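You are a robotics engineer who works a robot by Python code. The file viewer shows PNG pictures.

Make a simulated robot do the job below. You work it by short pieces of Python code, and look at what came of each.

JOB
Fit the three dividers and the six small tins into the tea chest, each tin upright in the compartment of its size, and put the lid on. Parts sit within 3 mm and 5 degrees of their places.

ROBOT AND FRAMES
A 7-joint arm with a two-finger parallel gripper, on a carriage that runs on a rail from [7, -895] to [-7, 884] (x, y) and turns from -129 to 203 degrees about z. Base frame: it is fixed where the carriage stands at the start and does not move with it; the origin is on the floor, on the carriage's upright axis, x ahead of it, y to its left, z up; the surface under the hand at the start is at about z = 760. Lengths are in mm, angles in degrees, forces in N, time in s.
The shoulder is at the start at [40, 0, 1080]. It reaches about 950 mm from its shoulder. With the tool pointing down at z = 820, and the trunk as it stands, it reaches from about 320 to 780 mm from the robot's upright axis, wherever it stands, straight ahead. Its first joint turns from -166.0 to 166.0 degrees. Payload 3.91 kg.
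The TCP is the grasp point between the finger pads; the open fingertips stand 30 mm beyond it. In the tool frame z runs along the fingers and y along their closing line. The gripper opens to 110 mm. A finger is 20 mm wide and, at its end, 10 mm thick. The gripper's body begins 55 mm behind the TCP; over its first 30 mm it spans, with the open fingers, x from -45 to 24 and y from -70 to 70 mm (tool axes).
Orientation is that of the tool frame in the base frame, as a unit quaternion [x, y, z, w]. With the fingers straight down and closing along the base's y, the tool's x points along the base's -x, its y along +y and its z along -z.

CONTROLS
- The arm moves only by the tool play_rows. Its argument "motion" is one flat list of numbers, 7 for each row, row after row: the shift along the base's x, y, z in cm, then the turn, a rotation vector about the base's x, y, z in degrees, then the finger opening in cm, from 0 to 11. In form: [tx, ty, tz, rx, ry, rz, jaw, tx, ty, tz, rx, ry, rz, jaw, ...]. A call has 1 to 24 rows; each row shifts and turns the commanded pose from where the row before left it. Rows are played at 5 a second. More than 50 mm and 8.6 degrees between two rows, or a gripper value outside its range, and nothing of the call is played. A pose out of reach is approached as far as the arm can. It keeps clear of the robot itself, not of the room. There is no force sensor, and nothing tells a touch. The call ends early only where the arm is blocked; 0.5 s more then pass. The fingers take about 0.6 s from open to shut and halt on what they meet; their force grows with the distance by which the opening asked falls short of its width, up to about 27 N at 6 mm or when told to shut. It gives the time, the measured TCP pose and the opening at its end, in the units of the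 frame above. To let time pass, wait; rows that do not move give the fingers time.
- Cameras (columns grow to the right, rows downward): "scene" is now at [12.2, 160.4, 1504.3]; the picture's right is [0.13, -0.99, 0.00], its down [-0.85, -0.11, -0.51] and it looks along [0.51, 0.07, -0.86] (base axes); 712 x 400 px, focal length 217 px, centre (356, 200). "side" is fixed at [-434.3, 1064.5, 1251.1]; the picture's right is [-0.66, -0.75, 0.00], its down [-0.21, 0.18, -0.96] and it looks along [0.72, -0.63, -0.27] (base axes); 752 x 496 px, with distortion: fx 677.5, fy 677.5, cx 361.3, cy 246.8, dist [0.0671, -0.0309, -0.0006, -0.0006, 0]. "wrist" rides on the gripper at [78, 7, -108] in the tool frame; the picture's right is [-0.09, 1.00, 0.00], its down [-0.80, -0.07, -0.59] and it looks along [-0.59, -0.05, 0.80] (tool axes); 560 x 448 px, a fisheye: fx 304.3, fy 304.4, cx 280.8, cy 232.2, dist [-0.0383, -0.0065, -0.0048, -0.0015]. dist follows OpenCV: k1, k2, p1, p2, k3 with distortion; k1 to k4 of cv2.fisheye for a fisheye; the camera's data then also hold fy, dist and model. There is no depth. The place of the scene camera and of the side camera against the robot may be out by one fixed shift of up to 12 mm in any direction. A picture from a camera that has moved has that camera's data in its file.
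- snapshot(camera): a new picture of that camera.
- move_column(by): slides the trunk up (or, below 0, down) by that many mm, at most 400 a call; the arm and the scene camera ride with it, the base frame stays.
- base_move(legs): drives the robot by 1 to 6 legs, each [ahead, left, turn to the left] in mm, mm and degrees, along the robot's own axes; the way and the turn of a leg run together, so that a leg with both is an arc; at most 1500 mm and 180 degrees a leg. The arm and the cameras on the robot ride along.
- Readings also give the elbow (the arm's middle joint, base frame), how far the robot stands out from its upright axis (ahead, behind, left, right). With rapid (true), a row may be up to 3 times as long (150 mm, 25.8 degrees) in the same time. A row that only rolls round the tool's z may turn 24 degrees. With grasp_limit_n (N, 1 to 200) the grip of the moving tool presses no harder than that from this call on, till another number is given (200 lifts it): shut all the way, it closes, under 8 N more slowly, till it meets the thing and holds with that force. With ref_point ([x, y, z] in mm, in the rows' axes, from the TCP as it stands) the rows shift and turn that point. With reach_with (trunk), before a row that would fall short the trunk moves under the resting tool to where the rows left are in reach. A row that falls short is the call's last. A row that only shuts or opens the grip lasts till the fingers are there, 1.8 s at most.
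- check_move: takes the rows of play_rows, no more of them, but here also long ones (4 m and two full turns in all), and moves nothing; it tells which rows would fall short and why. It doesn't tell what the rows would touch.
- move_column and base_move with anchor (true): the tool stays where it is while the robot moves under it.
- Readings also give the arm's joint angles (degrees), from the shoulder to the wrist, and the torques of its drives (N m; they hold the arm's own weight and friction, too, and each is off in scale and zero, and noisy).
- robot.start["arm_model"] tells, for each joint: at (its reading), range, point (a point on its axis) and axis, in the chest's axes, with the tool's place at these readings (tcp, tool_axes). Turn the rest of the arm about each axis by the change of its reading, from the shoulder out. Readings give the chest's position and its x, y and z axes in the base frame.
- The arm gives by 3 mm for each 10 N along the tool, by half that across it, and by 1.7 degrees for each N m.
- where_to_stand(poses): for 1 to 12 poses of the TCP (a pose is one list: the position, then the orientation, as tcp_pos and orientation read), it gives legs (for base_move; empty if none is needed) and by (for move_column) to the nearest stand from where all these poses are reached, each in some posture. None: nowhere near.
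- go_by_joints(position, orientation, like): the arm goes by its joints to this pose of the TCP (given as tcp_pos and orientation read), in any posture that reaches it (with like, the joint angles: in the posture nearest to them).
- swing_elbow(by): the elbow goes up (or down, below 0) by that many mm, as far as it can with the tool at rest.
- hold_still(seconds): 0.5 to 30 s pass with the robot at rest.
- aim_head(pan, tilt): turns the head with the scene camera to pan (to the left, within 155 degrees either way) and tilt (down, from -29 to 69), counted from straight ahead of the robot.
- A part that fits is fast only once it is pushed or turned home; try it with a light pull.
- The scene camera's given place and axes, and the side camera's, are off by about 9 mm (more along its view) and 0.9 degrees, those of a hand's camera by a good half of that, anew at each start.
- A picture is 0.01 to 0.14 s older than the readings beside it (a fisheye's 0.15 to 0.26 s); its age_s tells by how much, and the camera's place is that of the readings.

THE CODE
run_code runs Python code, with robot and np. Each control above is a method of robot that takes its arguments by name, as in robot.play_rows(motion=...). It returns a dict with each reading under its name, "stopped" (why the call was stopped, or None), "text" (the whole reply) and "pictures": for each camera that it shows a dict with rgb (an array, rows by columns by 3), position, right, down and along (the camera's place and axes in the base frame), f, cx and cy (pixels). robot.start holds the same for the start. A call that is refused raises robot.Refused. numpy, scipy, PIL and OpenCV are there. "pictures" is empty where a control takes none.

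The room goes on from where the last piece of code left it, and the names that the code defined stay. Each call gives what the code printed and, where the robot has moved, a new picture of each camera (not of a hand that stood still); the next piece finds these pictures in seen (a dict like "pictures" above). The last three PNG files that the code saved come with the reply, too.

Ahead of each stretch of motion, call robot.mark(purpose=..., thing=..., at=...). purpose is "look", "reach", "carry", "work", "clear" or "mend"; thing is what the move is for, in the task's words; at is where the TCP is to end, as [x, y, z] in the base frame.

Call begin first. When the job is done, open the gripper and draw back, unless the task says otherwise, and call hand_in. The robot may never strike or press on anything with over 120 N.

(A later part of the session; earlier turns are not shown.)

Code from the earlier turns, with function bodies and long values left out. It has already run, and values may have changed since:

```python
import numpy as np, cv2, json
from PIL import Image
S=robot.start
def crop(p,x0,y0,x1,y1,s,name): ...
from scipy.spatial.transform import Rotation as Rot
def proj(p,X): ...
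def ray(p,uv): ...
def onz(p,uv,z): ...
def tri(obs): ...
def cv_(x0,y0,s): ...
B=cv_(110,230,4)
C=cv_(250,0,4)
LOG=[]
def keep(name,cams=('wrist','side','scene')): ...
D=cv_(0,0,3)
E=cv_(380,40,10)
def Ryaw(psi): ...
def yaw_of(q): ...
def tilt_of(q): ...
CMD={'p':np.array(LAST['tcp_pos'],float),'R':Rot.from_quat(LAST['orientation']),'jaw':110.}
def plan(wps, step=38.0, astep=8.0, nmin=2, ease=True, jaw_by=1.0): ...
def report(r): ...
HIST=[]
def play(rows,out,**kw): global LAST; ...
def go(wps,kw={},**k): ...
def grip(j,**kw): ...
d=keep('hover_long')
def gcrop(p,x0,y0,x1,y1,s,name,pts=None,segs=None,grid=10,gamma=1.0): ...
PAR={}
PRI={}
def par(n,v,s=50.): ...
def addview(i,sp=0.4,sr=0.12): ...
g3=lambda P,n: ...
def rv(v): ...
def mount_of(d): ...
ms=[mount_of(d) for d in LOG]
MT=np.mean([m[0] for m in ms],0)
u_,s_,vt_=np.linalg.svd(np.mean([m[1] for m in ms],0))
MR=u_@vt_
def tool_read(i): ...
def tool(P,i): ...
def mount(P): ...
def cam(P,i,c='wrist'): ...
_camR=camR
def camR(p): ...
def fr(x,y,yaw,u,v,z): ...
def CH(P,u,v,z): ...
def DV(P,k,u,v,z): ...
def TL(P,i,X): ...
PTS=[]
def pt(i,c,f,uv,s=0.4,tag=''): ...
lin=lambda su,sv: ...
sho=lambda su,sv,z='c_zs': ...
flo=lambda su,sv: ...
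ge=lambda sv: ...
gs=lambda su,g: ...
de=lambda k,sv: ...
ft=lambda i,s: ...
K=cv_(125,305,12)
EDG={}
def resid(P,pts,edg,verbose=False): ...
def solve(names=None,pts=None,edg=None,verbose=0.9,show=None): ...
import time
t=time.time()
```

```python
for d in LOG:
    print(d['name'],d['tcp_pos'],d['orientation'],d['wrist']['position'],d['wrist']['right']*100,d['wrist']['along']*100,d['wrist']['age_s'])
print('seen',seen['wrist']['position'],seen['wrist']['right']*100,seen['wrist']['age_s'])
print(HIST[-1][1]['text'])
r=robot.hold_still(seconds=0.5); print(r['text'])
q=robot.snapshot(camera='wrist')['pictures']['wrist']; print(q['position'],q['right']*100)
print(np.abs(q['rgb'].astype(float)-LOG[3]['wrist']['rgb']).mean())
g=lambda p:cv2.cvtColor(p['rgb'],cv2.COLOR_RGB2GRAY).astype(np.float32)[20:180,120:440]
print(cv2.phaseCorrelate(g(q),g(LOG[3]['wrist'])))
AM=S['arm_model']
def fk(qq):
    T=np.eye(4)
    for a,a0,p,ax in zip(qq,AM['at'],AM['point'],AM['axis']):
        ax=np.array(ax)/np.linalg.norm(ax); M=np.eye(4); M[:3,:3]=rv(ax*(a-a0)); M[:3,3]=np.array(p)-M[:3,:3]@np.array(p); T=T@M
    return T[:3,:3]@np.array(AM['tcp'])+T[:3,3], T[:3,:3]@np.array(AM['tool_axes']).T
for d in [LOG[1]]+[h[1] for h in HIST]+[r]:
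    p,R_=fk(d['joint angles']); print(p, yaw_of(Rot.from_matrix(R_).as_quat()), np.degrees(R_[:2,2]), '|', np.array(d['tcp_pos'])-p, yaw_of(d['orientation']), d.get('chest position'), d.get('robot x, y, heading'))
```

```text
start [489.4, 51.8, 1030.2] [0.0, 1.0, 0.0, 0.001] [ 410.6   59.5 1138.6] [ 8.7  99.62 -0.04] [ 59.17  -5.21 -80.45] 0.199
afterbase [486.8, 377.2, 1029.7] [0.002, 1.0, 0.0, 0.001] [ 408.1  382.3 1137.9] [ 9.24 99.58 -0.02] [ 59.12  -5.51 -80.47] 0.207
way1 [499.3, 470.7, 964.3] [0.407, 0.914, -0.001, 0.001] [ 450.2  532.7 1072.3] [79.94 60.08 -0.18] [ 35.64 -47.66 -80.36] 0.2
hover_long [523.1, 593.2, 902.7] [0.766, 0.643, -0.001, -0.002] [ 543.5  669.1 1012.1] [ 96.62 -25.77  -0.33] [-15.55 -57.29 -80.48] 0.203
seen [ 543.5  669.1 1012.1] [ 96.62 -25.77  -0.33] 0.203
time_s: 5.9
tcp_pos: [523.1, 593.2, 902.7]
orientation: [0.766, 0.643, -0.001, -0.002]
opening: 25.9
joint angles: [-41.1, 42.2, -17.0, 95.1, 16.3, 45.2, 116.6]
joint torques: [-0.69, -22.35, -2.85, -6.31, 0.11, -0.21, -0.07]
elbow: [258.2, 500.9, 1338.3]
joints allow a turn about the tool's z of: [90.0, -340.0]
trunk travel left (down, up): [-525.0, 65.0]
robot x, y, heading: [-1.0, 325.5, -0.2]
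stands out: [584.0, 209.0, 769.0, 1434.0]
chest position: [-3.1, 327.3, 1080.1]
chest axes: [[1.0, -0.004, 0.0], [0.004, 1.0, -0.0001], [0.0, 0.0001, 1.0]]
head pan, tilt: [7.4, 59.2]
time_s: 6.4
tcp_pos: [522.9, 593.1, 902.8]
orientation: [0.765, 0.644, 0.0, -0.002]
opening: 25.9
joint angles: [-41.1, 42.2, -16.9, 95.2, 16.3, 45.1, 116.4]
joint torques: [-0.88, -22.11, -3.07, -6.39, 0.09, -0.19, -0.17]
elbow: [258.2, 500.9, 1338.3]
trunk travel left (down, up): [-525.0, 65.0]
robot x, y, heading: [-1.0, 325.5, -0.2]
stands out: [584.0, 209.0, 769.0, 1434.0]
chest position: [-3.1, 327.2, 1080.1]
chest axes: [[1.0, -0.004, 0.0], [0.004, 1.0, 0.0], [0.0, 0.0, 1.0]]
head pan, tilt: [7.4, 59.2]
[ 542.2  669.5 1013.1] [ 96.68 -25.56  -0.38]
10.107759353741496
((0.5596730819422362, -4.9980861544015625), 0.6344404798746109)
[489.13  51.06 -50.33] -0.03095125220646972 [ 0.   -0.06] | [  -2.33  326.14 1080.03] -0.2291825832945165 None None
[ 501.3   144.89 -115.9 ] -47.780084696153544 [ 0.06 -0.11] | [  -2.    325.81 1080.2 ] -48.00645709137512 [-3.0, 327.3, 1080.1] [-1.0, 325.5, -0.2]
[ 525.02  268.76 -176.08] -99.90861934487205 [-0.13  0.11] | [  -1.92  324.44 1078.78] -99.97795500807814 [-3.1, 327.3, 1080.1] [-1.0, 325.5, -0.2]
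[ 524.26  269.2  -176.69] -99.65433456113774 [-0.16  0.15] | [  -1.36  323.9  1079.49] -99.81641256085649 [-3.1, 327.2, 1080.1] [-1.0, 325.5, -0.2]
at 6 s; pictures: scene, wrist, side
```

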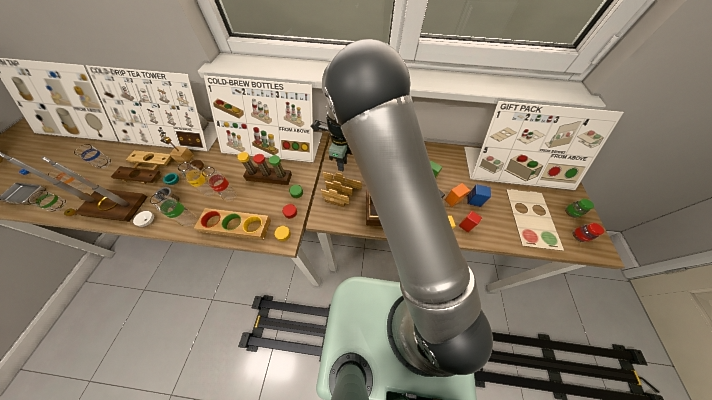

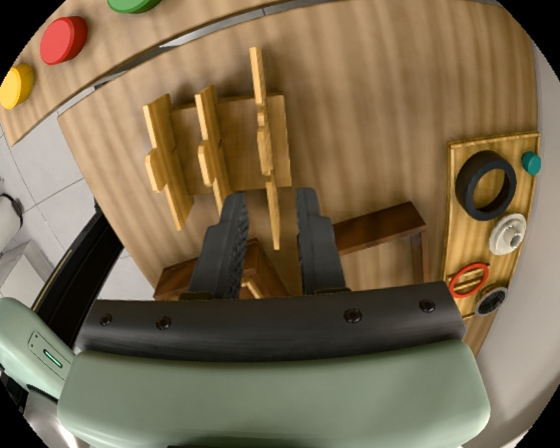

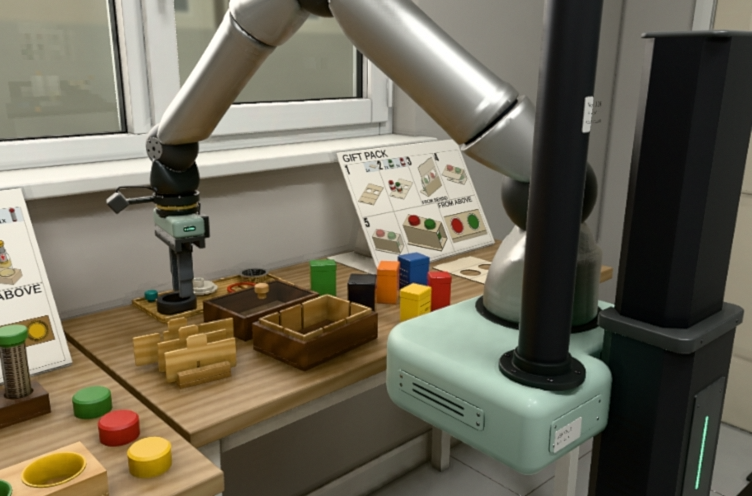

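```python
LAST=r; d=keep('hover_long_rest')
from scipy.ndimage import map_coordinates, gaussian_filter
from scipy.spatial import cKDTree
MT=np.array([78.3,6.8,-108.4])
def tool_read(i):
    d=LOG[i]
    if '_T2' not in d:
        Rt=camR(d['wrist']).T@MR; p=d['wrist']['position']-Rt@MT
        R2=Rot.from_quat(d['orientation']); Rm=Rot.from_matrix(np.array([Rt,R2.as_matrix()])).mean().as_matrix()
        d['_T2']=(0.3*p+0.7*np.array(d['tcp_pos']),Rm)
    return d['_T2']
addview(0,1.2,0.15); addview(1,3,0.3); addview(2,4,1.5); addview(3,4,1.5); addview(4,0.6,0.1)
PTS=[p for p in PTS if not(p[5]=='fing' and p[0]==2)]
SG=np.array([[a,b,c] for a in(-1,1) for b in(-1,1) for c in(-1,1)],float)
ED=np.array([(i,j) for i in range(8) for j in range(i+1,8) if np.abs(SG[i]-SG[j]).sum()==2])
def Rz(a): c,s=np.cos(np.radians(a)),np.sin(np.radians(a)); return np.array([[c,-s,0],[s,c,0],[0,0,1.]])
# an object: frame(P,i)->(origin,R), boxes(P)->array (n,6) of lo/hi
def chest_boxes(P):
    a,b,t,w,gw=P['c_a'],P['c_b'],P['c_t'],P['c_w'],P['c_gw']/2; zt,zf,zs,z0=P['c_zt'],P['c_zf'],P['c_zs'],P['z0']; gu,g1,g2=P['c_gu'],P['c_g1'],P['c_g2']
    Bx=[]
    for u0,u1 in((-a,-a+t),(a-t,a)):
        for v0,v1 in((-b,g1-gw),(g1+gw,g2-gw),(g2+gw,b)): Bx.append([u0,v0,zf,u1,v1,zt])
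    for v0,v1 in((-b,-b+t),(b-t,b)):
        for u0,u1 in((-a+t,gu-gw),(gu+gw,a-t)): Bx.append([u0,v0,zf,u1,v1,zt])
    Bx+=[[-a-w,-b-w,z0,a+w,-b,zs],[-a-w,b,z0,a+w,b+w,zs],[-a-w,-b,z0,-a,b,zs],[a,-b,z0,a+w,b,zs],[-a,-b,z0,a,b,zf]]
    return np.array(Bx)
def long_boxes(P):
    h,t,H,sw,tw=P['L_h'],P['d_t']/2,P['d_H'],P['d_sw']/2,P['d_tw']/2; g1,g2,tc=P['L_s1'],P['L_s2'],P['L_tc']
    return np.array([[-t,-h,-H,t,g1-sw,0],[-t,g1+sw,-H,t,g2-sw,0],[-t,g2+sw,-H,t,h,0],[-t,g1-sw,-H,t,g1+sw,-H/2],[-t,g2-sw,-H,t,g2+sw,-H/2],
        [-t,tc-tw,0,t,tc+tw,P['d_th']-4],[-t,tc-tw+4,P['d_th']-4,t,tc+tw-4,P['d_th']]])
def short_boxes(P):
    h,t,H,sw,tw=P['S_h'],P['d_t']/2,P['d_H'],P['d_sw']/2,P['d_tw']/2; g,tc=P['S_s'],P['S_tc']
    return np.array([[-t,-h,-H,t,g-sw,0],[-t,g+sw,-H,t,h,0],[-t,g-sw,-H/2,t,g+sw,0],
        [-t,tc-tw,0,t,tc+tw,P['d_th']-4],[-t,tc-tw+4,P['d_th']-4,t,tc+tw-4,P['d_th']]])
for n,v,s in [('d_t',4,.5),('d_H',48,3),('d_sw',5.5,.7),('d_tw',30,2),('d_th',18,3),('L_s1',-15.5,3),('L_s2',37.5,3),('L_tc',11,3),('S_h',54.4,2),('S_s',5.7,3),('S_tc',0,3),('r_x',480,10),('r_y',605.5,10),('r_yaw',-10.4,5),('r_a',52,10),('r_b',35,10),('r_zt',780,10)]: par(n,v,s)
for k in 'LMF': par(k+'_lean',0,1.5); par(k+'_pitch',0,0.1)
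def pose_frame(k): return lambda P,i:(np.array([P[k+'_x'],P[k+'_y'],P[k+'_zt']]),Rz(P[k+'_yaw'])@rv(np.array([P[k+'_pitch'],P[k+'_lean'],0])))
OBJ={'chest':(lambda P,i:(np.array([P['c_x'],P['c_y'],0]),Rz(P['c_yaw'])),chest_boxes),
 'L':(pose_frame('L'),long_boxes),'M':(pose_frame('M'),short_boxes),'F':(pose_frame('F'),short_boxes),
 'rack':(lambda P,i:(np.array([P['r_x'],P['r_y'],0]),Rz(P['r_yaw'])),lambda P:np.array([[-P['r_a'],-P['r_b'],P['z0'],P['r_a'],P['r_b'],P['r_zt']]]))}
de=lambda k,sv:(lambda P:DV(P,k,0,sv*P['L_h' if k=='L' else 'S_h'],P[k+'_zt']))
def grip_boxes(o,m=2.):
    o=o/2; Bx=[[-45,-75,-130,24+m,75,-55+m]]
    for s in(-1,1):
        for z0,z1,th,xw in((-56,5,20,12),(0,30+m,11,10)):
            y=sorted([s*(o-m*0.5),s*(o+th+m)]); Bx.append([-xw-m,y[0],z0,xw+m,y[1],z1])
    return np.array(Bx)
def corners(Bx): return np.where(SG[None]<0,Bx[:,None,:3],Bx[:,None,3:])
def hidden(o,X,org,R_,Bx,eps=0.15):
    ol=(o-org)@R_; dl=(X-o)@R_; dl=np.where(np.abs(dl)<1e-9,1e-9,dl); h=np.zeros(len(X),bool)
    for b in Bx:
        t0=(b[:3]+eps-ol)/dl; t1=(b[3:]-eps-ol)/dl
        tn=np.minimum(t0,t1).max(1); tf=np.maximum(t0,t1).min(1); h|=(tn<tf)&(tn<1)&(tf>0)
    return h
def inside(Xl,Bx): return ((Xl[:,None]>Bx[None,:,:3])&(Xl[:,None]<Bx[None,:,3:])).all(2).any(1)
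def samples(P,i,c,objs,occl=(),spacing=1.5):
    q=cam(P,i,c); rows=[]
    fs={k:(OBJ[k][0](P,i),OBJ[k][1](P)) for k in list(objs)+list(occl)}
    for k in objs:
        (org,R_),Bx=fs[k]; Cn=corners(Bx)
        for bi in range(len(Bx)):
            for ei,(a,b) in enumerate(ED):
                A_,B_=Cn[bi,a],Cn[bi,b]; L=np.linalg.norm(B_-A_)
                if L<1: continue
                uv=proj(q,[org+R_@A_,org+R_@B_]); n=int(np.linalg.norm(uv[1]-uv[0])/spacing)
                if n<1 or n>600: continue
                t=(np.arange(n)+.5)/n; Xl=A_+t[:,None]*(B_-A_)
                ax=int(np.argmax(np.abs(B_-A_))); o2=[j for j in range(3) if j!=ax]; occ=[]
                for s1 in(-1,1):
                    for s2 in(-1,1):
                        e=np.zeros(3); e[o2]=[s1*.05,s2*.05]; occ.append(inside(Xl+e,Bx))
                m=np.sum(occ,0)%2==1
                if m.any(): rows.append((k,bi,ei,Xl[m]@R_.T+org,R_[:,ax],np.minimum(t,1-t)[m]*n*spacing))
    X=np.concatenate([r[3] for r in rows]); T=np.concatenate([np.tile(r[4],(len(r[3]),1)) for r in rows])
    ids=np.concatenate([np.tile([list(objs).index(r[0]),r[1],r[2]],(len(r[3]),1)) for r in rows]); endd=np.concatenate([r[5] for r in rows])
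    h=np.zeros(len(X),bool)
    for k,((org,R_),Bx) in fs.items(): h|=hidden(q['position'],X,org,R_,Bx)
    p,Rt=tool(P,i); h|=hidden(q['position'],X,p,Rt,grip_boxes(LOG[i]['opening']))
    uv=proj(q,X); H_,W_=q['rgb'].shape[:2]
    h|=(uv[:,0]<3)|(uv[:,0]>W_-4)|(uv[:,1]<2)|(uv[:,1]>H_-4)
    if c=='wrist': h|=np.hypot(uv[:,0]-q['cx'],uv[:,1]-q['cy'])>300
    m=~h; X,T,ids,uv,endd=X[m],T[m],ids[m],uv[m],endd[m]
    tg=proj(q,X+T*.2)-uv; tg/=np.linalg.norm(tg,axis=1,keepdims=True)
    return q,X,ids,uv,np.c_[-tg[:,1],tg[:,0]],endd
OBS={}
def extract(i,c,objs,occl=(),w=1.5,thr=7.,sig=0.6,sep=2.4,skip=None,mask=None):
    q,X,ids,uv,nr,endd=samples(PAR,i,c,objs,occl)
    tree=cKDTree(uv); ok=endd>1.0
    for j,nb in enumerate(tree.query_ball_point(uv,sep+0.5)):
        dd=uv[nb]-uv[j]; dn=np.abs(dd@nr[j]); dt=np.abs(dd@np.array([nr[j,1],-nr[j,0]]))
        if ((dn>0.45)&(dn<sep)&(dt<1.0)&((ids[nb]!=ids[j]).any(1))).any(): ok[j]=False
    if skip is not None: ok&=~np.array([skip(objs[a],b,e) for a,b,e in ids])
    if mask is not None: ok&=mask(uv)
    im=gaussian_filter(q['rgb'].astype(float),(0.5,0.5,0)); ts=np.arange(-w-.75,w+.76,.125)
    G=uv[:,None]+ts[None,:,None]*nr[:,None]
    pr=np.stack([map_coordinates(im[...,ch],[G[...,1],G[...,0]],order=3,mode='nearest') for ch in range(3)],-1)
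    g=np.linalg.norm(pr[:,8:]-pr[:,:-8],axis=2)/np.sqrt(3); tm=ts[4:-4]
    k=g.argmax(1); ok&=(k>0)&(k<g.shape[1]-1)&(g.max(1)>thr); k=np.clip(k,1,g.shape[1]-2); ar=np.arange(len(k))
    y0,y1,y2=g[ar,k-1],g[ar,k],g[ar,k+1]; off=tm[k]+.125*.5*(y0-y2)/np.minimum(y0-2*y1+y2,-1e-9)
    m_uv=uv+off[:,None]*nr
    for kk in [kk for kk in OBS if kk[:2]==(i,c) and kk[2] in objs]: del OBS[kk]
    for oi,k_ in enumerate(objs):
        m=ok&(ids[:,0]==oi)
        if m.sum():
            eid=ids[m,1]*12+ids[m,2]; cnt=np.bincount(eid)[eid]
            s=sig*np.sqrt(np.maximum(1,cnt/8))*np.sqrt(1+(14/y1[m])**2)
            OBS[i,c,k_]=dict(dirs=ray(q,m_uv[m])@q['M'].T,b=ids[m,1],e=ids[m,2],s=s,uv=m_uv[m])
    return ok.sum(),len(ok)
def resid(P,pts,edg,verbose=False):
    cams={}; out=[np.zeros(0)]; bx={}
    def gc(i,c):
        if (i,c) not in cams: cams[i,c]=cam(P,i,c)
        return cams[i,c]
    for i,c,f,uv,s,tag in pts:
        e=proj(gc(i,c),f(P))[0]-uv; out.append(e/s)
        if verbose and np.abs(e).max()>verbose*1.5: print(i,c,tag,uv,e)
    for (i,c,k),o in edg.items():
        q=gc(i,c); org,R_=OBJ[k][0](P,i)
        if k not in bx: bx[k]=corners(OBJ[k][1](P))
        Cn=(bx[k]@R_.T+org-q['position'])@q['M'].T
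        n=np.cross(Cn[:,ED[:,0]],Cn[:,ED[:,1]]); n/=np.linalg.norm(n,axis=2,keepdims=True)+1e-12
        e=(n[o['b'],o['e']]*o['dirs']).sum(1)*q['f']; out.append(e/o['s'])
        if verbose: print(f'[{i}{c[0]} {k} n{len(e)} {np.sqrt(np.mean(e**2)):.2f}]',end=' ')
    return np.concatenate(out)
EDG=OBS
def show(i,c,objs,box,s,name,occl=(),obs=True,gamma=0.85):
    q,X,ids,uv,nr,endd=samples(PAR,i,c,objs,occl,spacing=1.0)
    if box is None:
        lo=np.maximum(uv.min(0)-8,0).astype(int); hi=np.minimum(uv.max(0)+8,q['rgb'].shape[1::-1]).astype(int); box=(*lo,*hi); s=min(10,int(1400/max(hi-lo)))
    im=gcrop(q,*box,s,None,gamma=gamma); f=lambda uv:np.round(((uv-np.array(box[:2])+.5)*s-.5)).astype(int)
    for u,v in f(uv): cv2.circle(im,(int(u),int(v)),1,(0,255,255),-1)
    if obs:
        for k in objs:
            if (i,c,k) in OBS:
                for u,v in f(OBS[i,c,k]['uv']): cv2.circle(im,(int(u),int(v)),1,(255,0,255),-1)
    Image.fromarray(im).save(name); print('box',[int(b) for b in box],s)
gcrop(LOG[4]['wrist'],135,30,335,260,6,'a.png')
solve(show=['m_','c_','z0','L_','M_','F_','f_','v'])
show(3,'wrist',['L','M','F','rack'],(135,30,335,260),6,'b.png')
show(0,'side',['L','M','F','rack'],(125,305,245,395),12,'c.png')
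```

```text
2 wrist div [279.  14.] [-1.1  -2.64]
rms 0.6742093834917338 n 132 its 4
m_tx=3.77(1.73)  m_rx=-0.00(0.21)  m_ty=5.89(0.72)  m_ry=0.40(0.28)  m_tz=-1.94(1.30)  m_rz=0.34(0.21)  v0_tx=-0.02(1.12)  v0_rx=-0.03(0.14)  v0_ty=-0.09(1.16)  v0_ry=0.01(0.15)  v0_tz=-0.29(1.13)  v0_rz=-0.02(0.14)  v1_tx=-0.03(1.58)  v1_rx=-0.09(0.22)  v1_ty=1.52(1.69)  v1_ry=0.07(0.25)  v1_tz=-0.14(1.74)  v1_rz=0.01(0.22)  v2_tx=-0.54(1.80)  v2_rx=-0.21(0.30)  v2_ty=-1.29(2.06)  v2_ry=-0.31(0.34)  v2_tz=1.51(1.76)  v2_rz=1.25(0.23)  v3_tx=1.34(2.54)  v3_rx=0.18(0.78)  v3_ty=-0.50(2.62)  v3_ry=-0.36(0.85)  v3_tz=2.65(2.09)  v3_rz=1.28(0.32)  c_x=425.08(2.01)  c_y=401.70(1.68)  c_yaw=6.94(0.27)  c_a=54.65(0.31)  c_b=81.36(0.46)  c_t=3.77(0.24)  c_zt=817.01(2.51)  c_zf=768.87(2.83)  c_zs=808.85(2.59)  z0=762.70(2.75)  c_w=7.58(0.18)  c_gu=-5.74(0.25)  c_g1=-15.40(0.27)  c_g2=37.41(0.32)  c_gw=5.50(0.50)  L_x=519.49(2.28)  L_y=598.24(2.28)  L_yaw=-10.23(0.32)  L_h=81.09(0.52)  L_zt=813.76(2.63)  M_x=480.06(2.28)  M_y=605.30(2.29)  M_yaw=-10.03(0.38)  M_h=54.55(0.40)  M_zt=814.02(2.60)  F_x=440.92(2.32)  F_y=612.48(2.34)  F_yaw=-9.91(0.41)  F_h=54.33(0.38)  F_zt=814.06(2.58)  f_x=7.95(1.58)  f_z=30.02(0.50)  f_d=0.97(0.33)  v4_tx=0.00(0.60)  v4_rx=0.00(0.10)  v4_ty=0.00(0.60)  v4_ry=0.00(0.10)  v4_tz=0.00(0.60)  v4_rz=0.00(0.10)  L_s1=-15.50(3.00)  L_s2=37.50(3.00)  L_tc=11.00(3.00)  L_lean=-0.00(1.50)  L_pitch=-0.00(0.10)  M_lean=0.00(1.50)  M_pitch=0.00(0.10)  F_lean=0.00(1.50)  F_pitch=0.00(0.10)
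box [135, 30, 335, 260] 6
box [125, 305, 245, 395] 12
at 6 s; pictures: a.png, b.png, c.png
```

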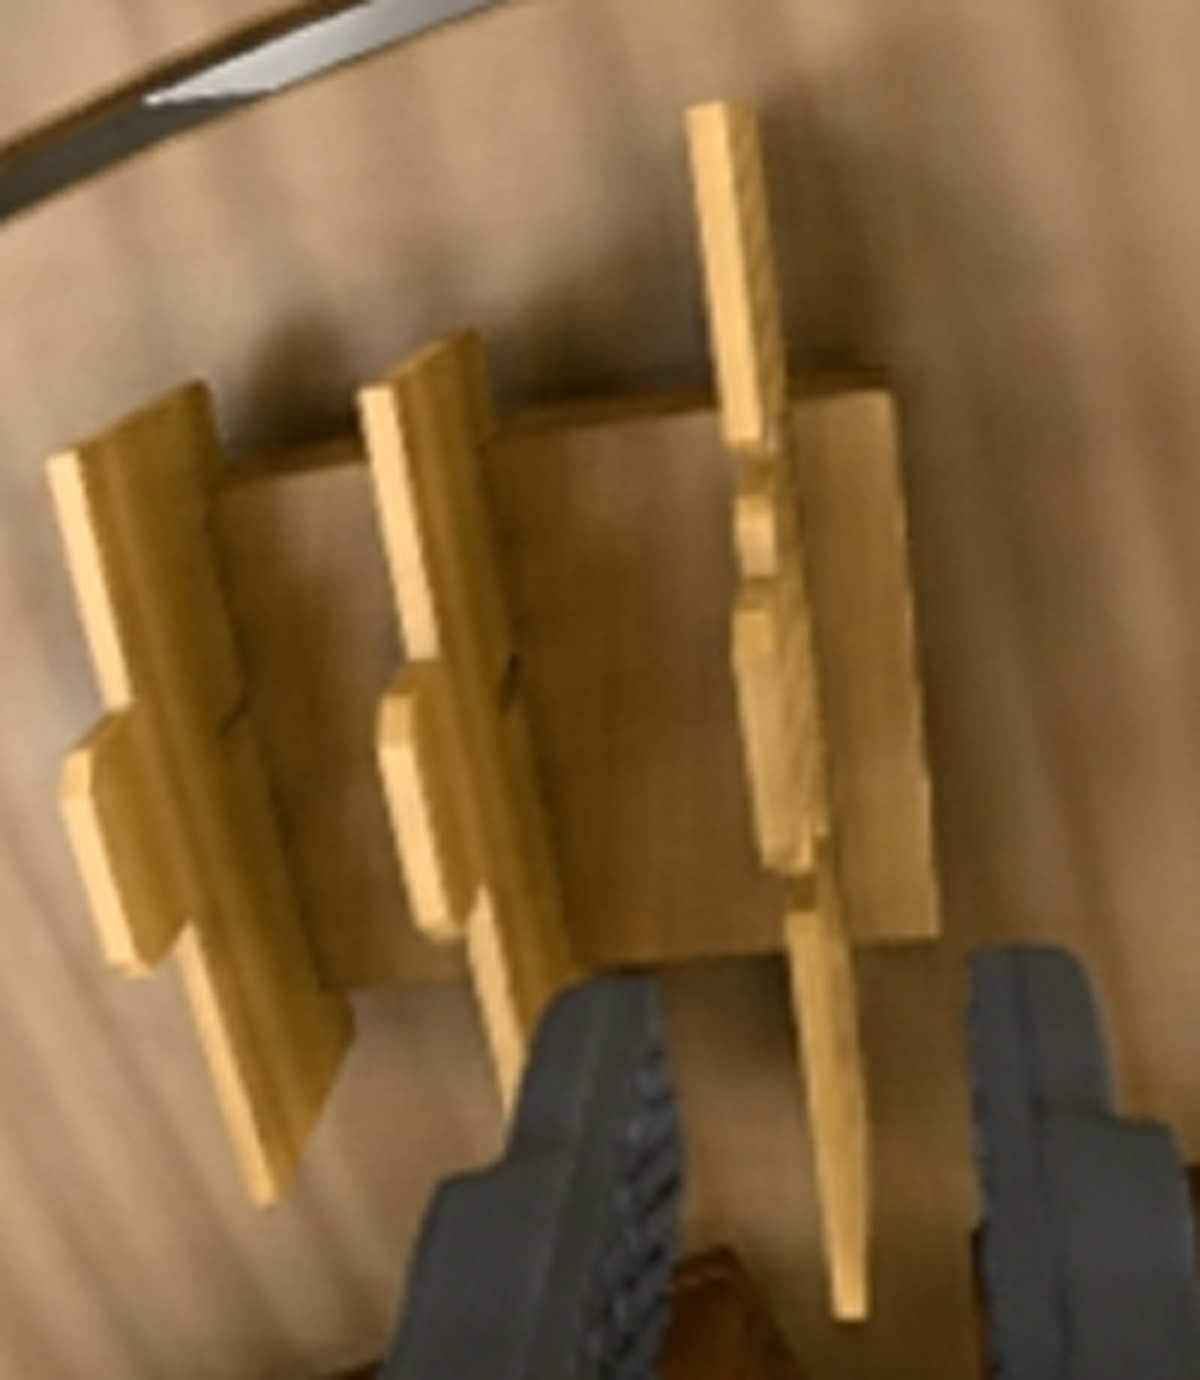

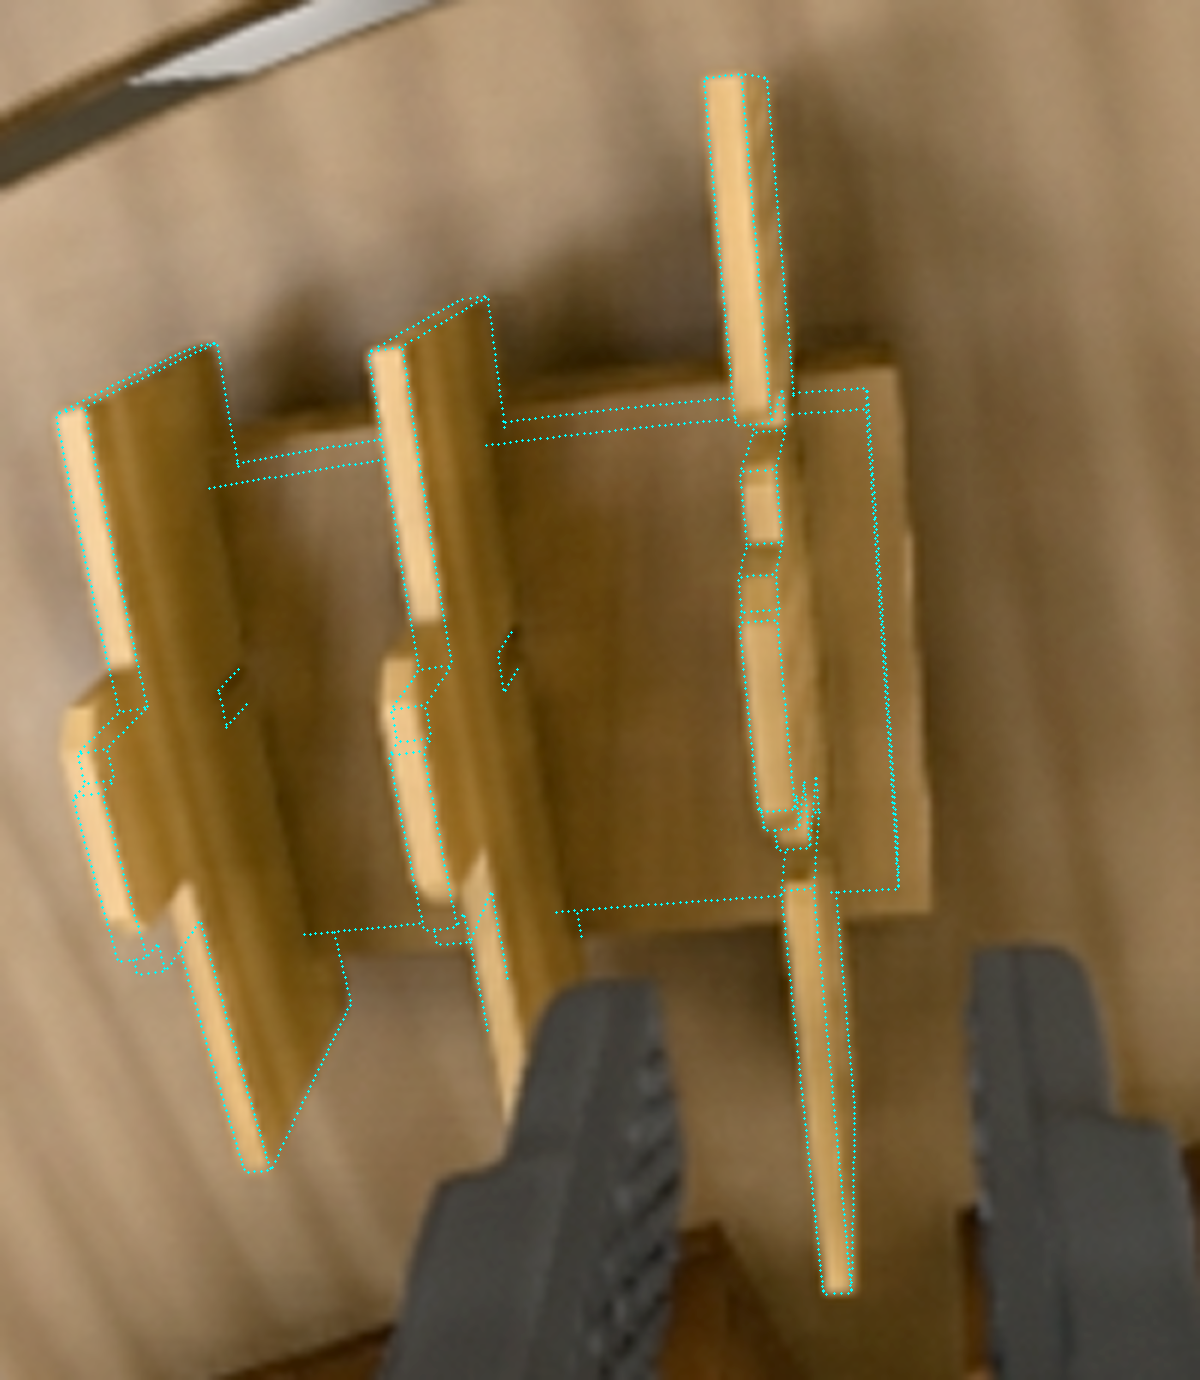

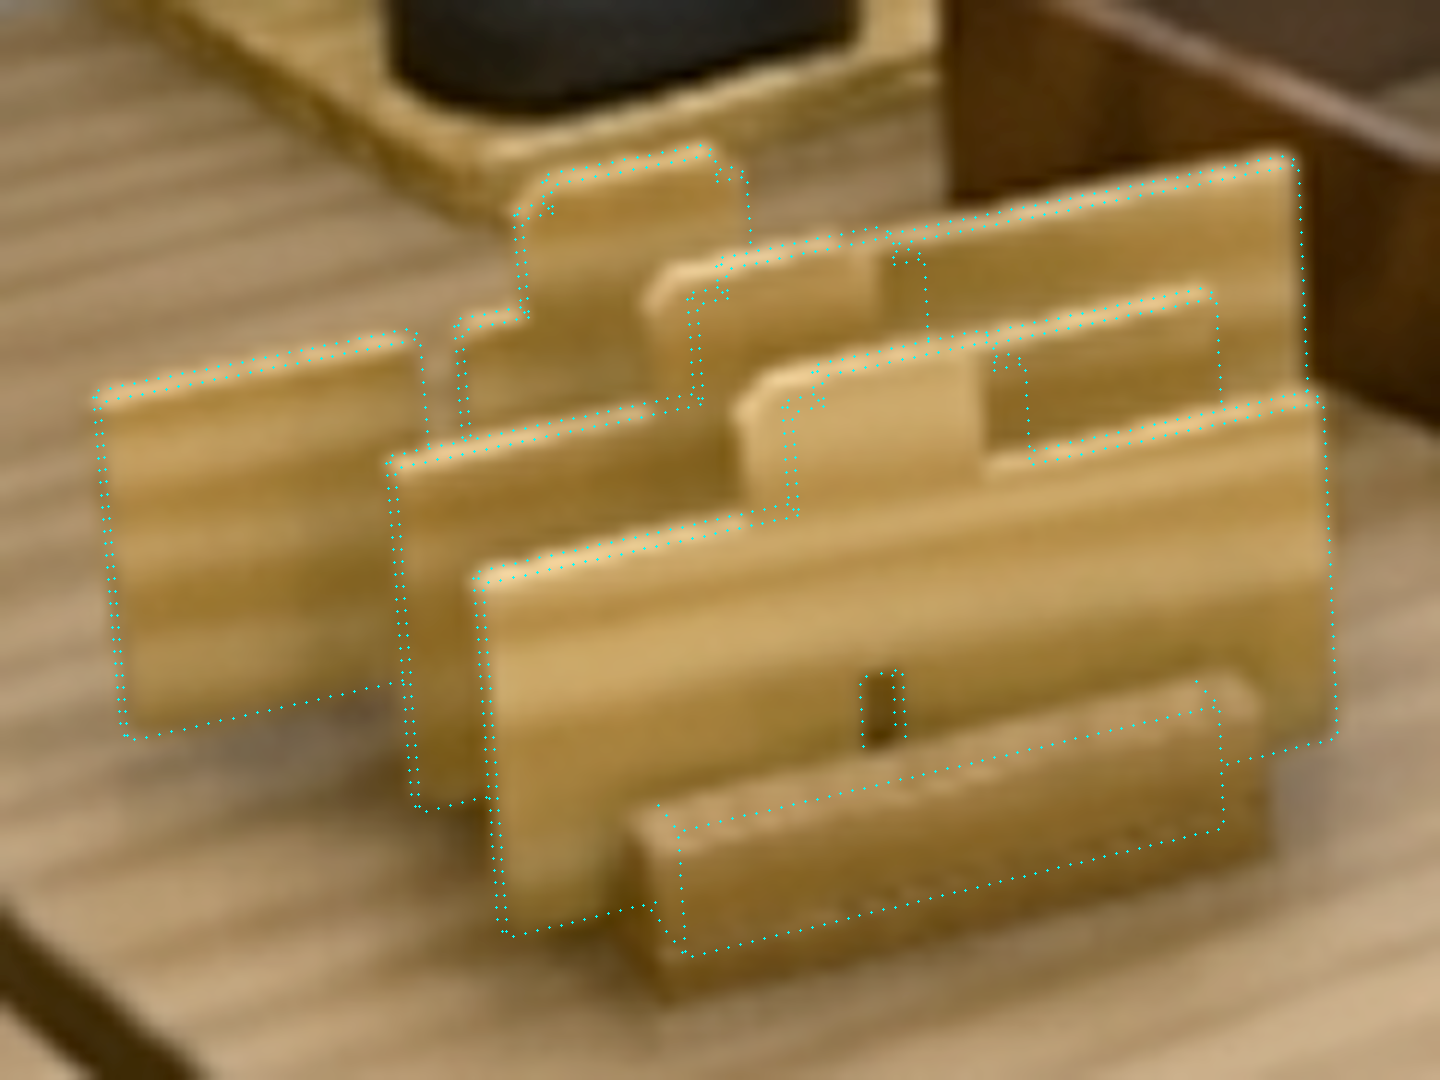

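```python
PAR.update(S_tc=5.7,r_a=56,r_b=40,r_zt=781); PRI['S_tc']=(5.7,2)
K=cv_(135,30,6)
for f,uv in [(de('L',1),(704,104)),(de('L',-1),(849,1318)),(de('M',1),(375,388)),(de('F',1),(61,456)),(de('F',-1),(263,1205))]: pt(4,'wrist',f,K(*uv),tag='div')
pt(4,'wrist',ft(4,-1),K(655,980),0.7,'fing');pt(4,'wrist',ft(4,1),K(975,950),0.7,'fing')
PTS=[p for p in PTS if not(p[5]=='fing' and p[0]==3) and not (p[0]==2 and abs(p[3][0]-279)<1)]
solve(show=['m_'])
for it,w in enumerate((2.0,1.2,1.0)):
    for i,c,objs in [(0,'wrist',['chest']),(1,'wrist',['chest','L','M','F','rack']),(2,'wrist',['chest','L','M','F','rack']),(3,'wrist',['L','M','F','rack','chest']),(4,'wrist',['L','M','F','rack','chest']),(0,'side',['chest','L','M','F','rack'])]:
        extract(i,c,objs,w=w,mask=(lambda uv:uv[:,0]>477) if (i,c)==(0,'wrist') else None)
    solve(show=None if it==2 else ['m_'],verbose=0.9 if it==2 else 0)
show(4,'wrist',['L','M','F','rack','chest'],(135,30,335,300),5,'a.png')
show(2,'wrist',['chest'],(90,25,290,235),6,'b.png')
show(1,'wrist',['chest'],(190,0,390,135),8,'c.png')
```

```text
rms 0.4885006465737724 n 140 its 5
m_tx=4.79(1.55)  m_rx=-0.01(0.18)  m_ty=5.84(0.61)  m_ry=0.44(0.26)  m_tz=-2.19(1.28)  m_rz=0.31(0.18)
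rms 0.35581481467954523 n 4427 its 2
m_tx=5.78(1.36)  m_rx=0.01(0.13)  m_ty=5.84(0.48)  m_ry=0.16(0.15)  m_tz=-1.85(1.25)  m_rz=0.27(0.17)
rms 0.2417689493805781 n 4730 its 2
m_tx=5.68(1.35)  m_rx=0.04(0.12)  m_ty=5.94(0.47)  m_ry=0.16(0.15)  m_tz=-1.86(1.25)  m_rz=0.29(0.17)
[0w chest n275 0.30] [1w chest n997 0.26] [1w L n120 0.27] [1w M n65 0.18] [1w F n108 0.20] [1w rack n67 0.49] [2w chest n765 0.24] [2w L n199 0.18] [2w M n87 0.10] [2w F n29 0.17] [2w rack n24 0.53] [3w L n272 0.25] [3w M n137 0.22] [3w F n185 0.20] [3w rack n145 0.32] [3w chest n41 0.15] [4w L n273 0.28] [4w M n131 0.21] [4w F n186 0.23] [4w rack n141 0.36] [4w chest n39 0.23] [0s chest n242 0.21] [0s L n17 0.12] [0s M n5 0.24] [0s F n30 0.18] [0s rack n41 0.31] rms 0.23269404026221907 n 4761 its 1
m_tx=5.66(1.35)  m_rx=0.01(0.12)  s_tx=-4.32(4.42)  s_rx=-0.11(0.13)  m_ty=5.88(0.47)  m_ry=0.18(0.14)  s_ty=-4.29(4.99)  s_ry=0.33(0.20)  m_tz=-1.89(1.25)  m_rz=0.30(0.17)  s_tz=-3.63(4.02)  s_rz=-0.15(0.23)  v0_tx=-0.20(1.10)  v0_rx=-0.10(0.13)  v0_ty=-0.08(1.14)  v0_ry=0.01(0.14)  v0_tz=-0.27(0.96)  v0_rz=-0.02(0.11)  v1_tx=-1.08(1.12)  v1_rx=-0.17(0.16)  v1_ty=1.09(1.08)  v1_ry=0.05(0.17)  v1_tz=0.28(0.78)  v1_rz=0.04(0.09)  v2_tx=-0.90(0.91)  v2_rx=-0.11(0.16)  v2_ty=-2.69(0.72)  v2_ry=-0.14(0.17)  v2_tz=1.34(0.68)  v2_rz=1.26(0.09)  v3_tx=-0.91(0.61)  v3_rx=-0.01(0.16)  v3_ty=-2.79(0.64)  v3_ry=0.02(0.14)  v3_tz=2.36(0.60)  v3_rz=1.30(0.10)  c_x=423.64(0.81)  c_y=400.91(1.09)  c_yaw=6.99(0.17)  c_a=54.80(0.18)  c_b=81.40(0.27)  c_t=3.81(0.07)  c_zt=816.88(1.53)  c_zf=769.92(1.64)  c_zs=808.73(1.54)  z0=761.89(1.62)  c_w=7.78(0.09)  c_gu=-5.92(0.17)  c_g1=-15.38(0.21)  c_g2=37.51(0.22)  c_gw=5.20(0.29)  L_x=517.17(0.62)  L_y=597.08(1.22)  L_yaw=-10.10(0.17)  L_h=80.68(0.31)  L_zt=815.43(1.54)  M_x=477.90(0.65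)  M_y=604.13(1.30)  M_yaw=-9.96(0.19)  M_h=54.26(0.29)  M_zt=815.36(1.52)  F_x=438.66(0.70)  F_y=611.08(1.37)  F_yaw=-10.00(0.18)  F_h=54.22(0.27)  F_zt=815.36(1.50)  f_x=9.15(1.34)  f_z=30.03(0.50)  f_d=1.02(0.32)  v4_tx=0.16(0.58)  v4_rx=-0.02(0.09)  v4_ty=0.11(0.58)  v4_ry=-0.04(0.09)  v4_tz=-0.02(0.56)  v4_rz=0.01(0.09)  d_t=4.00(0.05)  d_H=47.18(0.43)  d_sw=5.05(0.42)  d_tw=29.82(0.22)  d_th=18.14(0.20)  L_s1=-14.22(0.40)  L_s2=37.85(0.32)  L_tc=11.16(0.22)  S_h=54.02(0.24)  S_s=6.05(0.37)  S_tc=5.95(0.17)  r_x=482.67(0.87)  r_y=606.26(1.31)  r_yaw=-10.05(0.24)  r_a=51.52(0.61)  r_b=33.51(0.23)  r_zt=783.44(1.64)  L_lean=0.08(0.14)  L_pitch=0.01(0.09)  M_lean=-0.04(0.19)  M_pitch=-0.01(0.10)  F_lean=0.19(0.19)  F_pitch=0.04(0.09)
box [135, 30, 335, 300] 5
box [90, 25, 290, 235] 6
box [190, 0, 390, 135] 8
at 6 s; pictures: a.png, b.png, c.png
```

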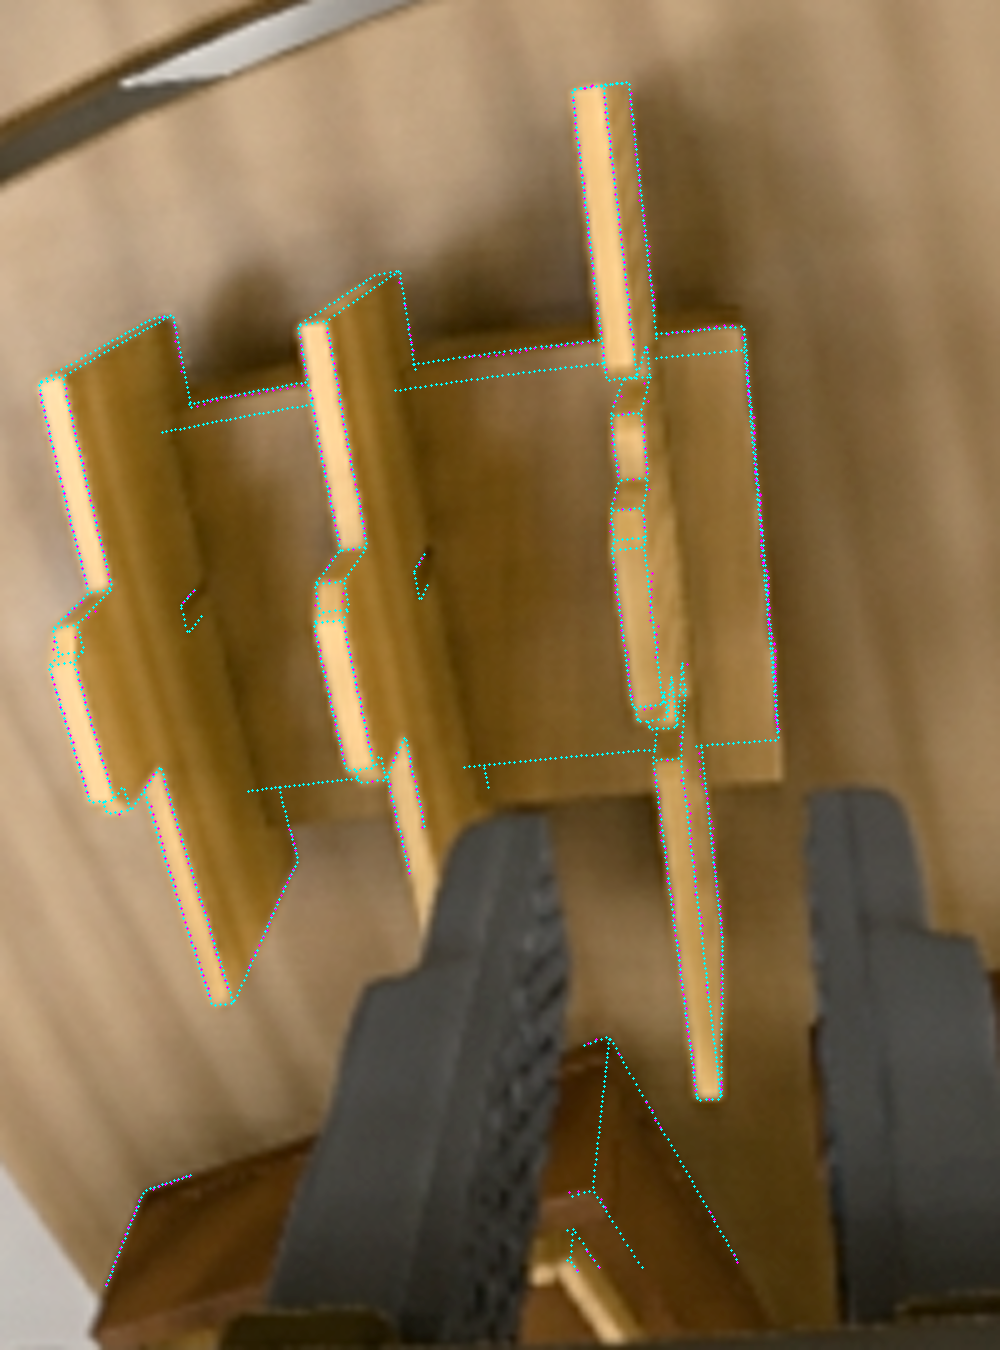

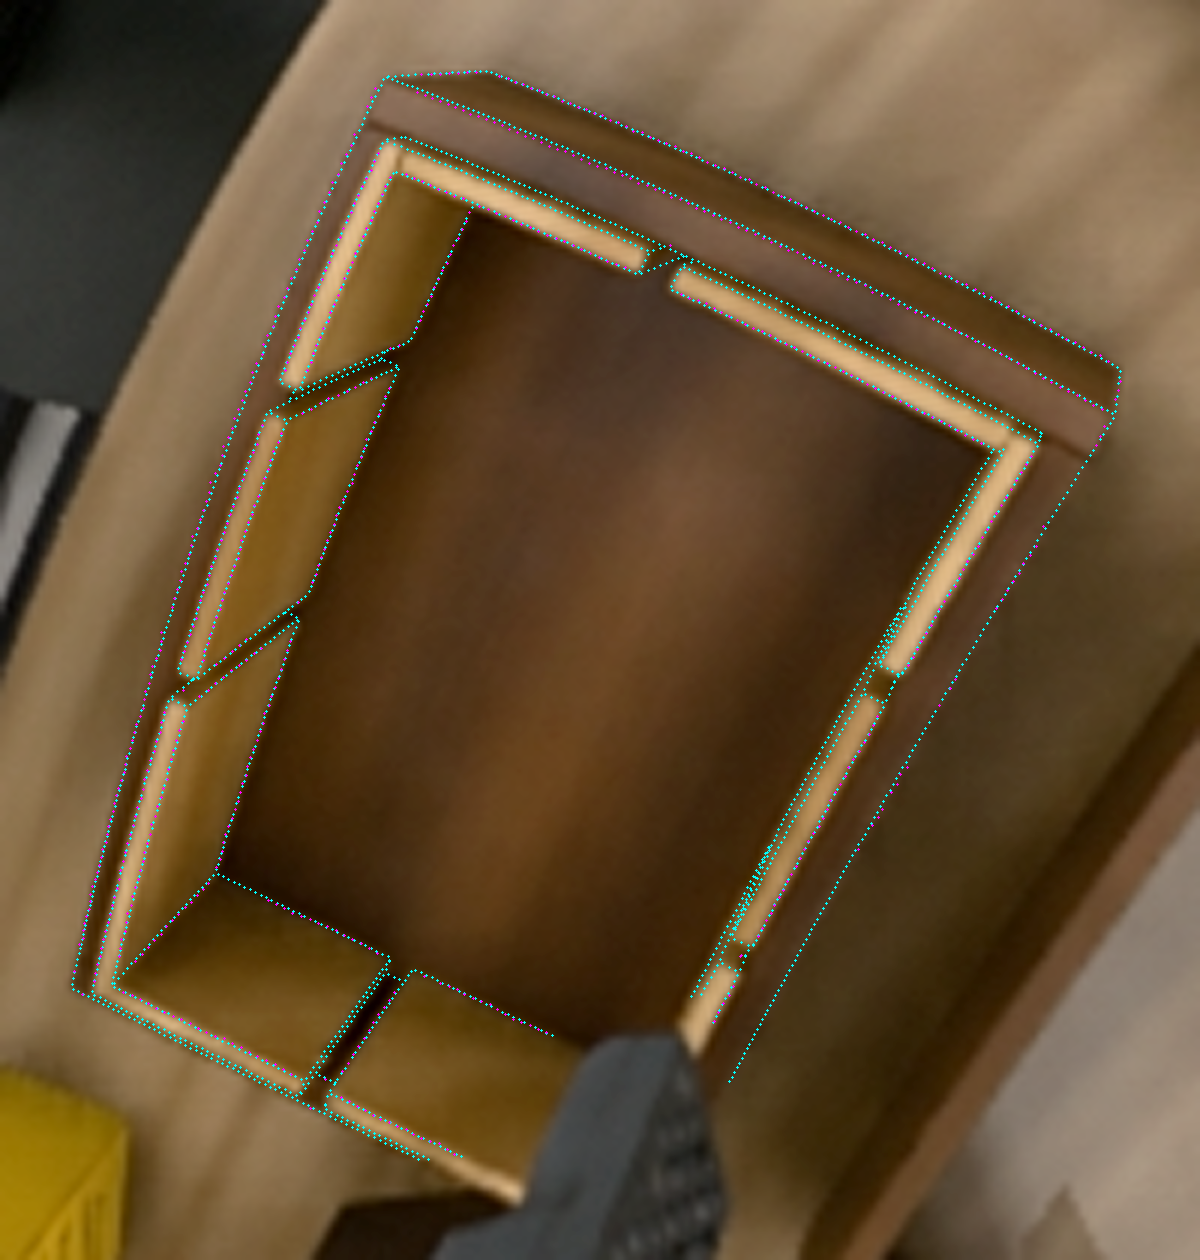

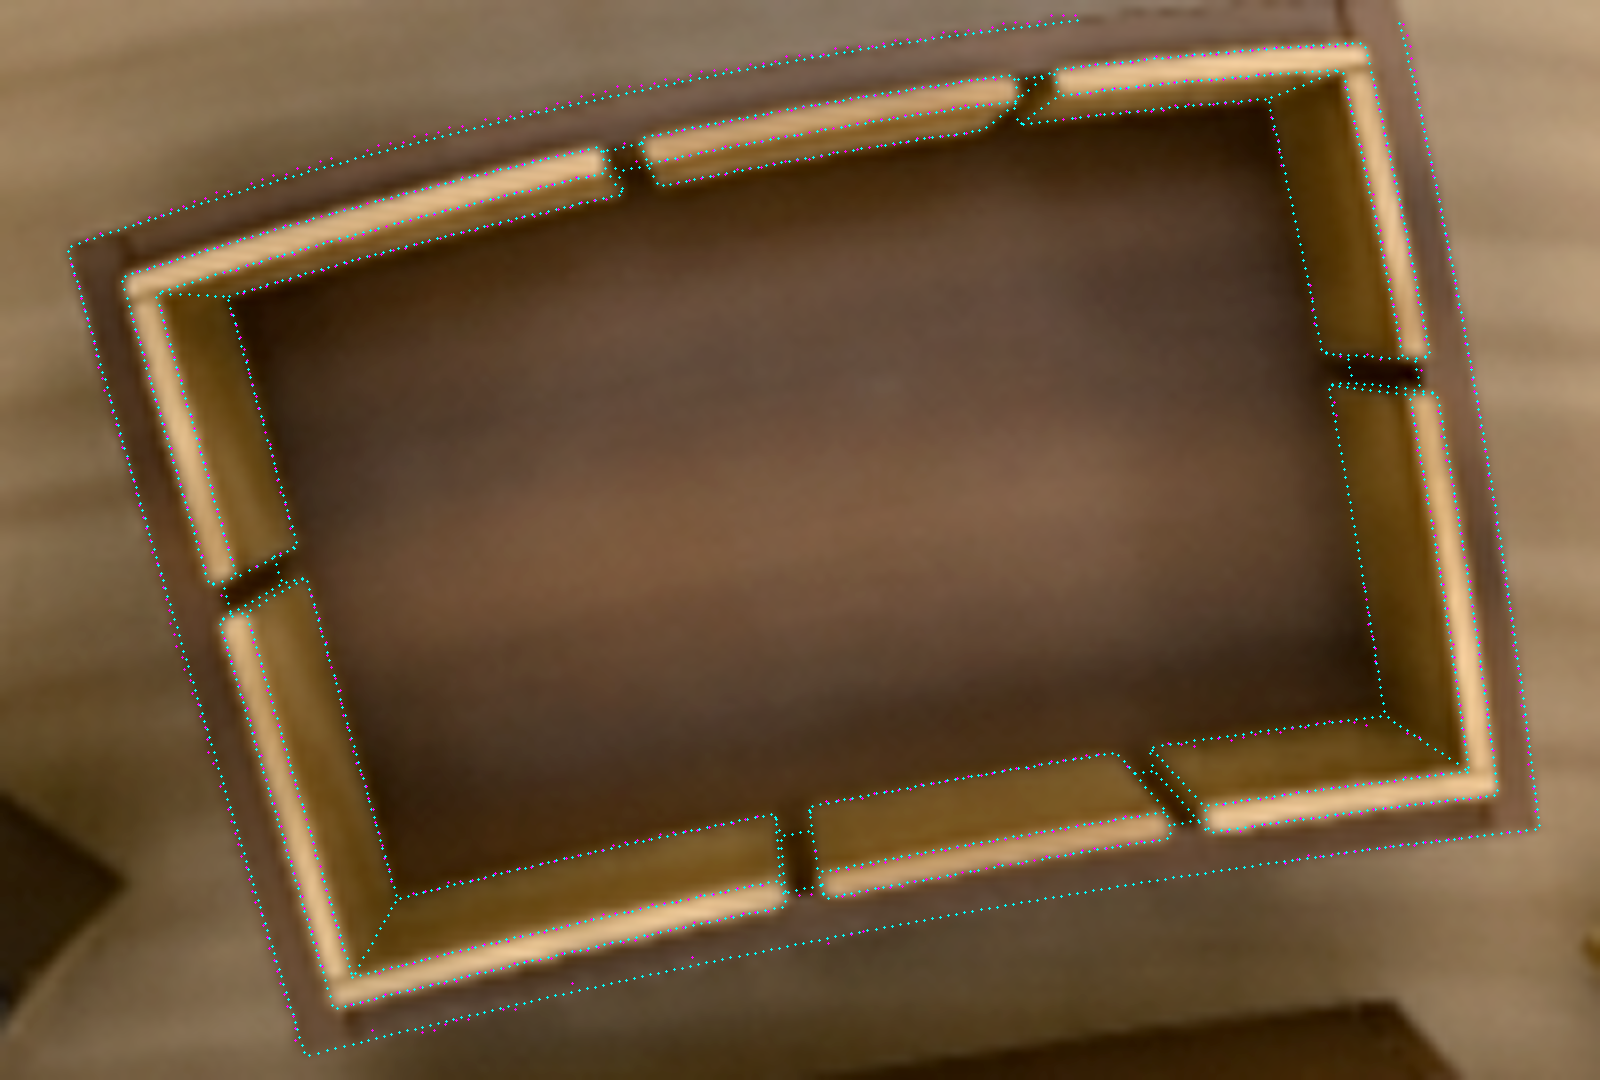

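```python
for k in [k for k in OBS if k[2]=='rack']: del OBS[k]
PAR.update(r_x=477.9,r_y=604.1,r_a=56,r_b=40,r_zt=782)
for n in('r_x','r_y','r_a','r_b','r_zt'): PRI[n]=(PAR[n],1)
def look(name,wait=0.5,sp=0.6,sr=0.1):
    global LAST
    if wait: LAST=robot.hold_still(seconds=wait); HIST.append((dict(CMD),{a:b for a,b in LAST.items() if a!='pictures'}))
    d=keep(name); d['cmd']=dict(CMD); i=len(LOG)-1; addview(i,sp,sr); print('view',i,name); report(LAST); return i
LOG[4]['cmd']=dict(CMD)
def actual(i):
    p,Rt=tool(PAR,i); return p,Rot.from_matrix(Rt)
def bias(i):
    p,R_=actual(i); c=LOG[i]['cmd']; return c['p']-p, c['R']*R_.inv()
b,bR=bias(4); print(b,np.degrees(bR.as_rotvec()))
tgt=DV(PAR,'L',0,8,PAR['L_zt']+20); psi=PAR['L_yaw']-90; print(tgt,psi)
robot.mark(purpose='reach',thing='long divider',at=[float(x) for x in tgt])
r=go([(tgt+b+[0,0,32],bR*Ryaw(psi),20),(tgt+b,bR*Ryaw(psi),14)],step=25)
i=look('pregrasp_long')
def vp(i): return [f'v{i}_{a}{b}' for a in 'tr' for b in 'xyz']
def sub(i): return {k:v for k,v in OBS.items() if k[0]==i}
def fitview(i,objs,extra=(),ws=(3,1.5,1.0),occl=(),c='wrist',mask=None):
    for w in ws:
        extract(i,c,objs,occl=occl,w=w,mask=mask); 
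        if w==ws[-1]: solve(vp(i)+list(extra),[],sub(i))
        else:
            import io,contextlib
            with contextlib.redirect_stdout(io.StringIO()): solve(vp(i)+list(extra),[],sub(i),verbose=0)
fitview(i,['L','M','F'],occl=['rack'])
show(i,'wrist',['L','M','F'],(90,0,370,300),4,'a.png',occl=['rack'])
```

```text
[0.28 0.68 1.62] [-0.06 -0.14 -0.21]
[518.57 604.95 835.43] -100.0965282523185
t 7.8 stopped None tcp [518.2, 606.8, 836.3] yaw -100.39 tilt [0.18 0.15] open 13.5
   cmd [518.85 605.63 837.05] yaw -100.30 tilt [ 0.14 -0.06] err [-0.65  1.17 -0.75] q [-41.1, 49.2, -15.0, 94.8, 18.6, 38.2, 116.5] tau [-1.49, -23.2, -2.86, -6.36, 0.07, -0.14, -0.05]
view 5 pregrasp_long
t 8.3 stopped None tcp [518.2, 606.9, 836.4] yaw -100.39 tilt [0.18 0.15] open 13.5
   cmd [518.85 605.63 837.05] yaw -100.30 tilt [ 0.14 -0.06] err [-0.65  1.27 -0.65] q [-41.1, 49.2, -15.0, 94.8, 18.6, 38.2, 116.5] tau [-1.05, -23.09, -2.69, -5.97, 0.07, -0.12, -0.03]
[5w L n256 0.29] [5w M n172 0.28] [5w F n240 0.26] rms 0.30683977982205396 n 668 its 1
v5_tx=0.76(0.06)  v5_ty=-1.07(0.08)  v5_tz=-0.22(0.13)  v5_rx=0.00(0.08)  v5_ry=-0.03(0.07)  v5_rz=0.08(0.05)
box [90, 0, 370, 300] 4
at 8 s; pictures: scene, wrist, side, a.png
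```

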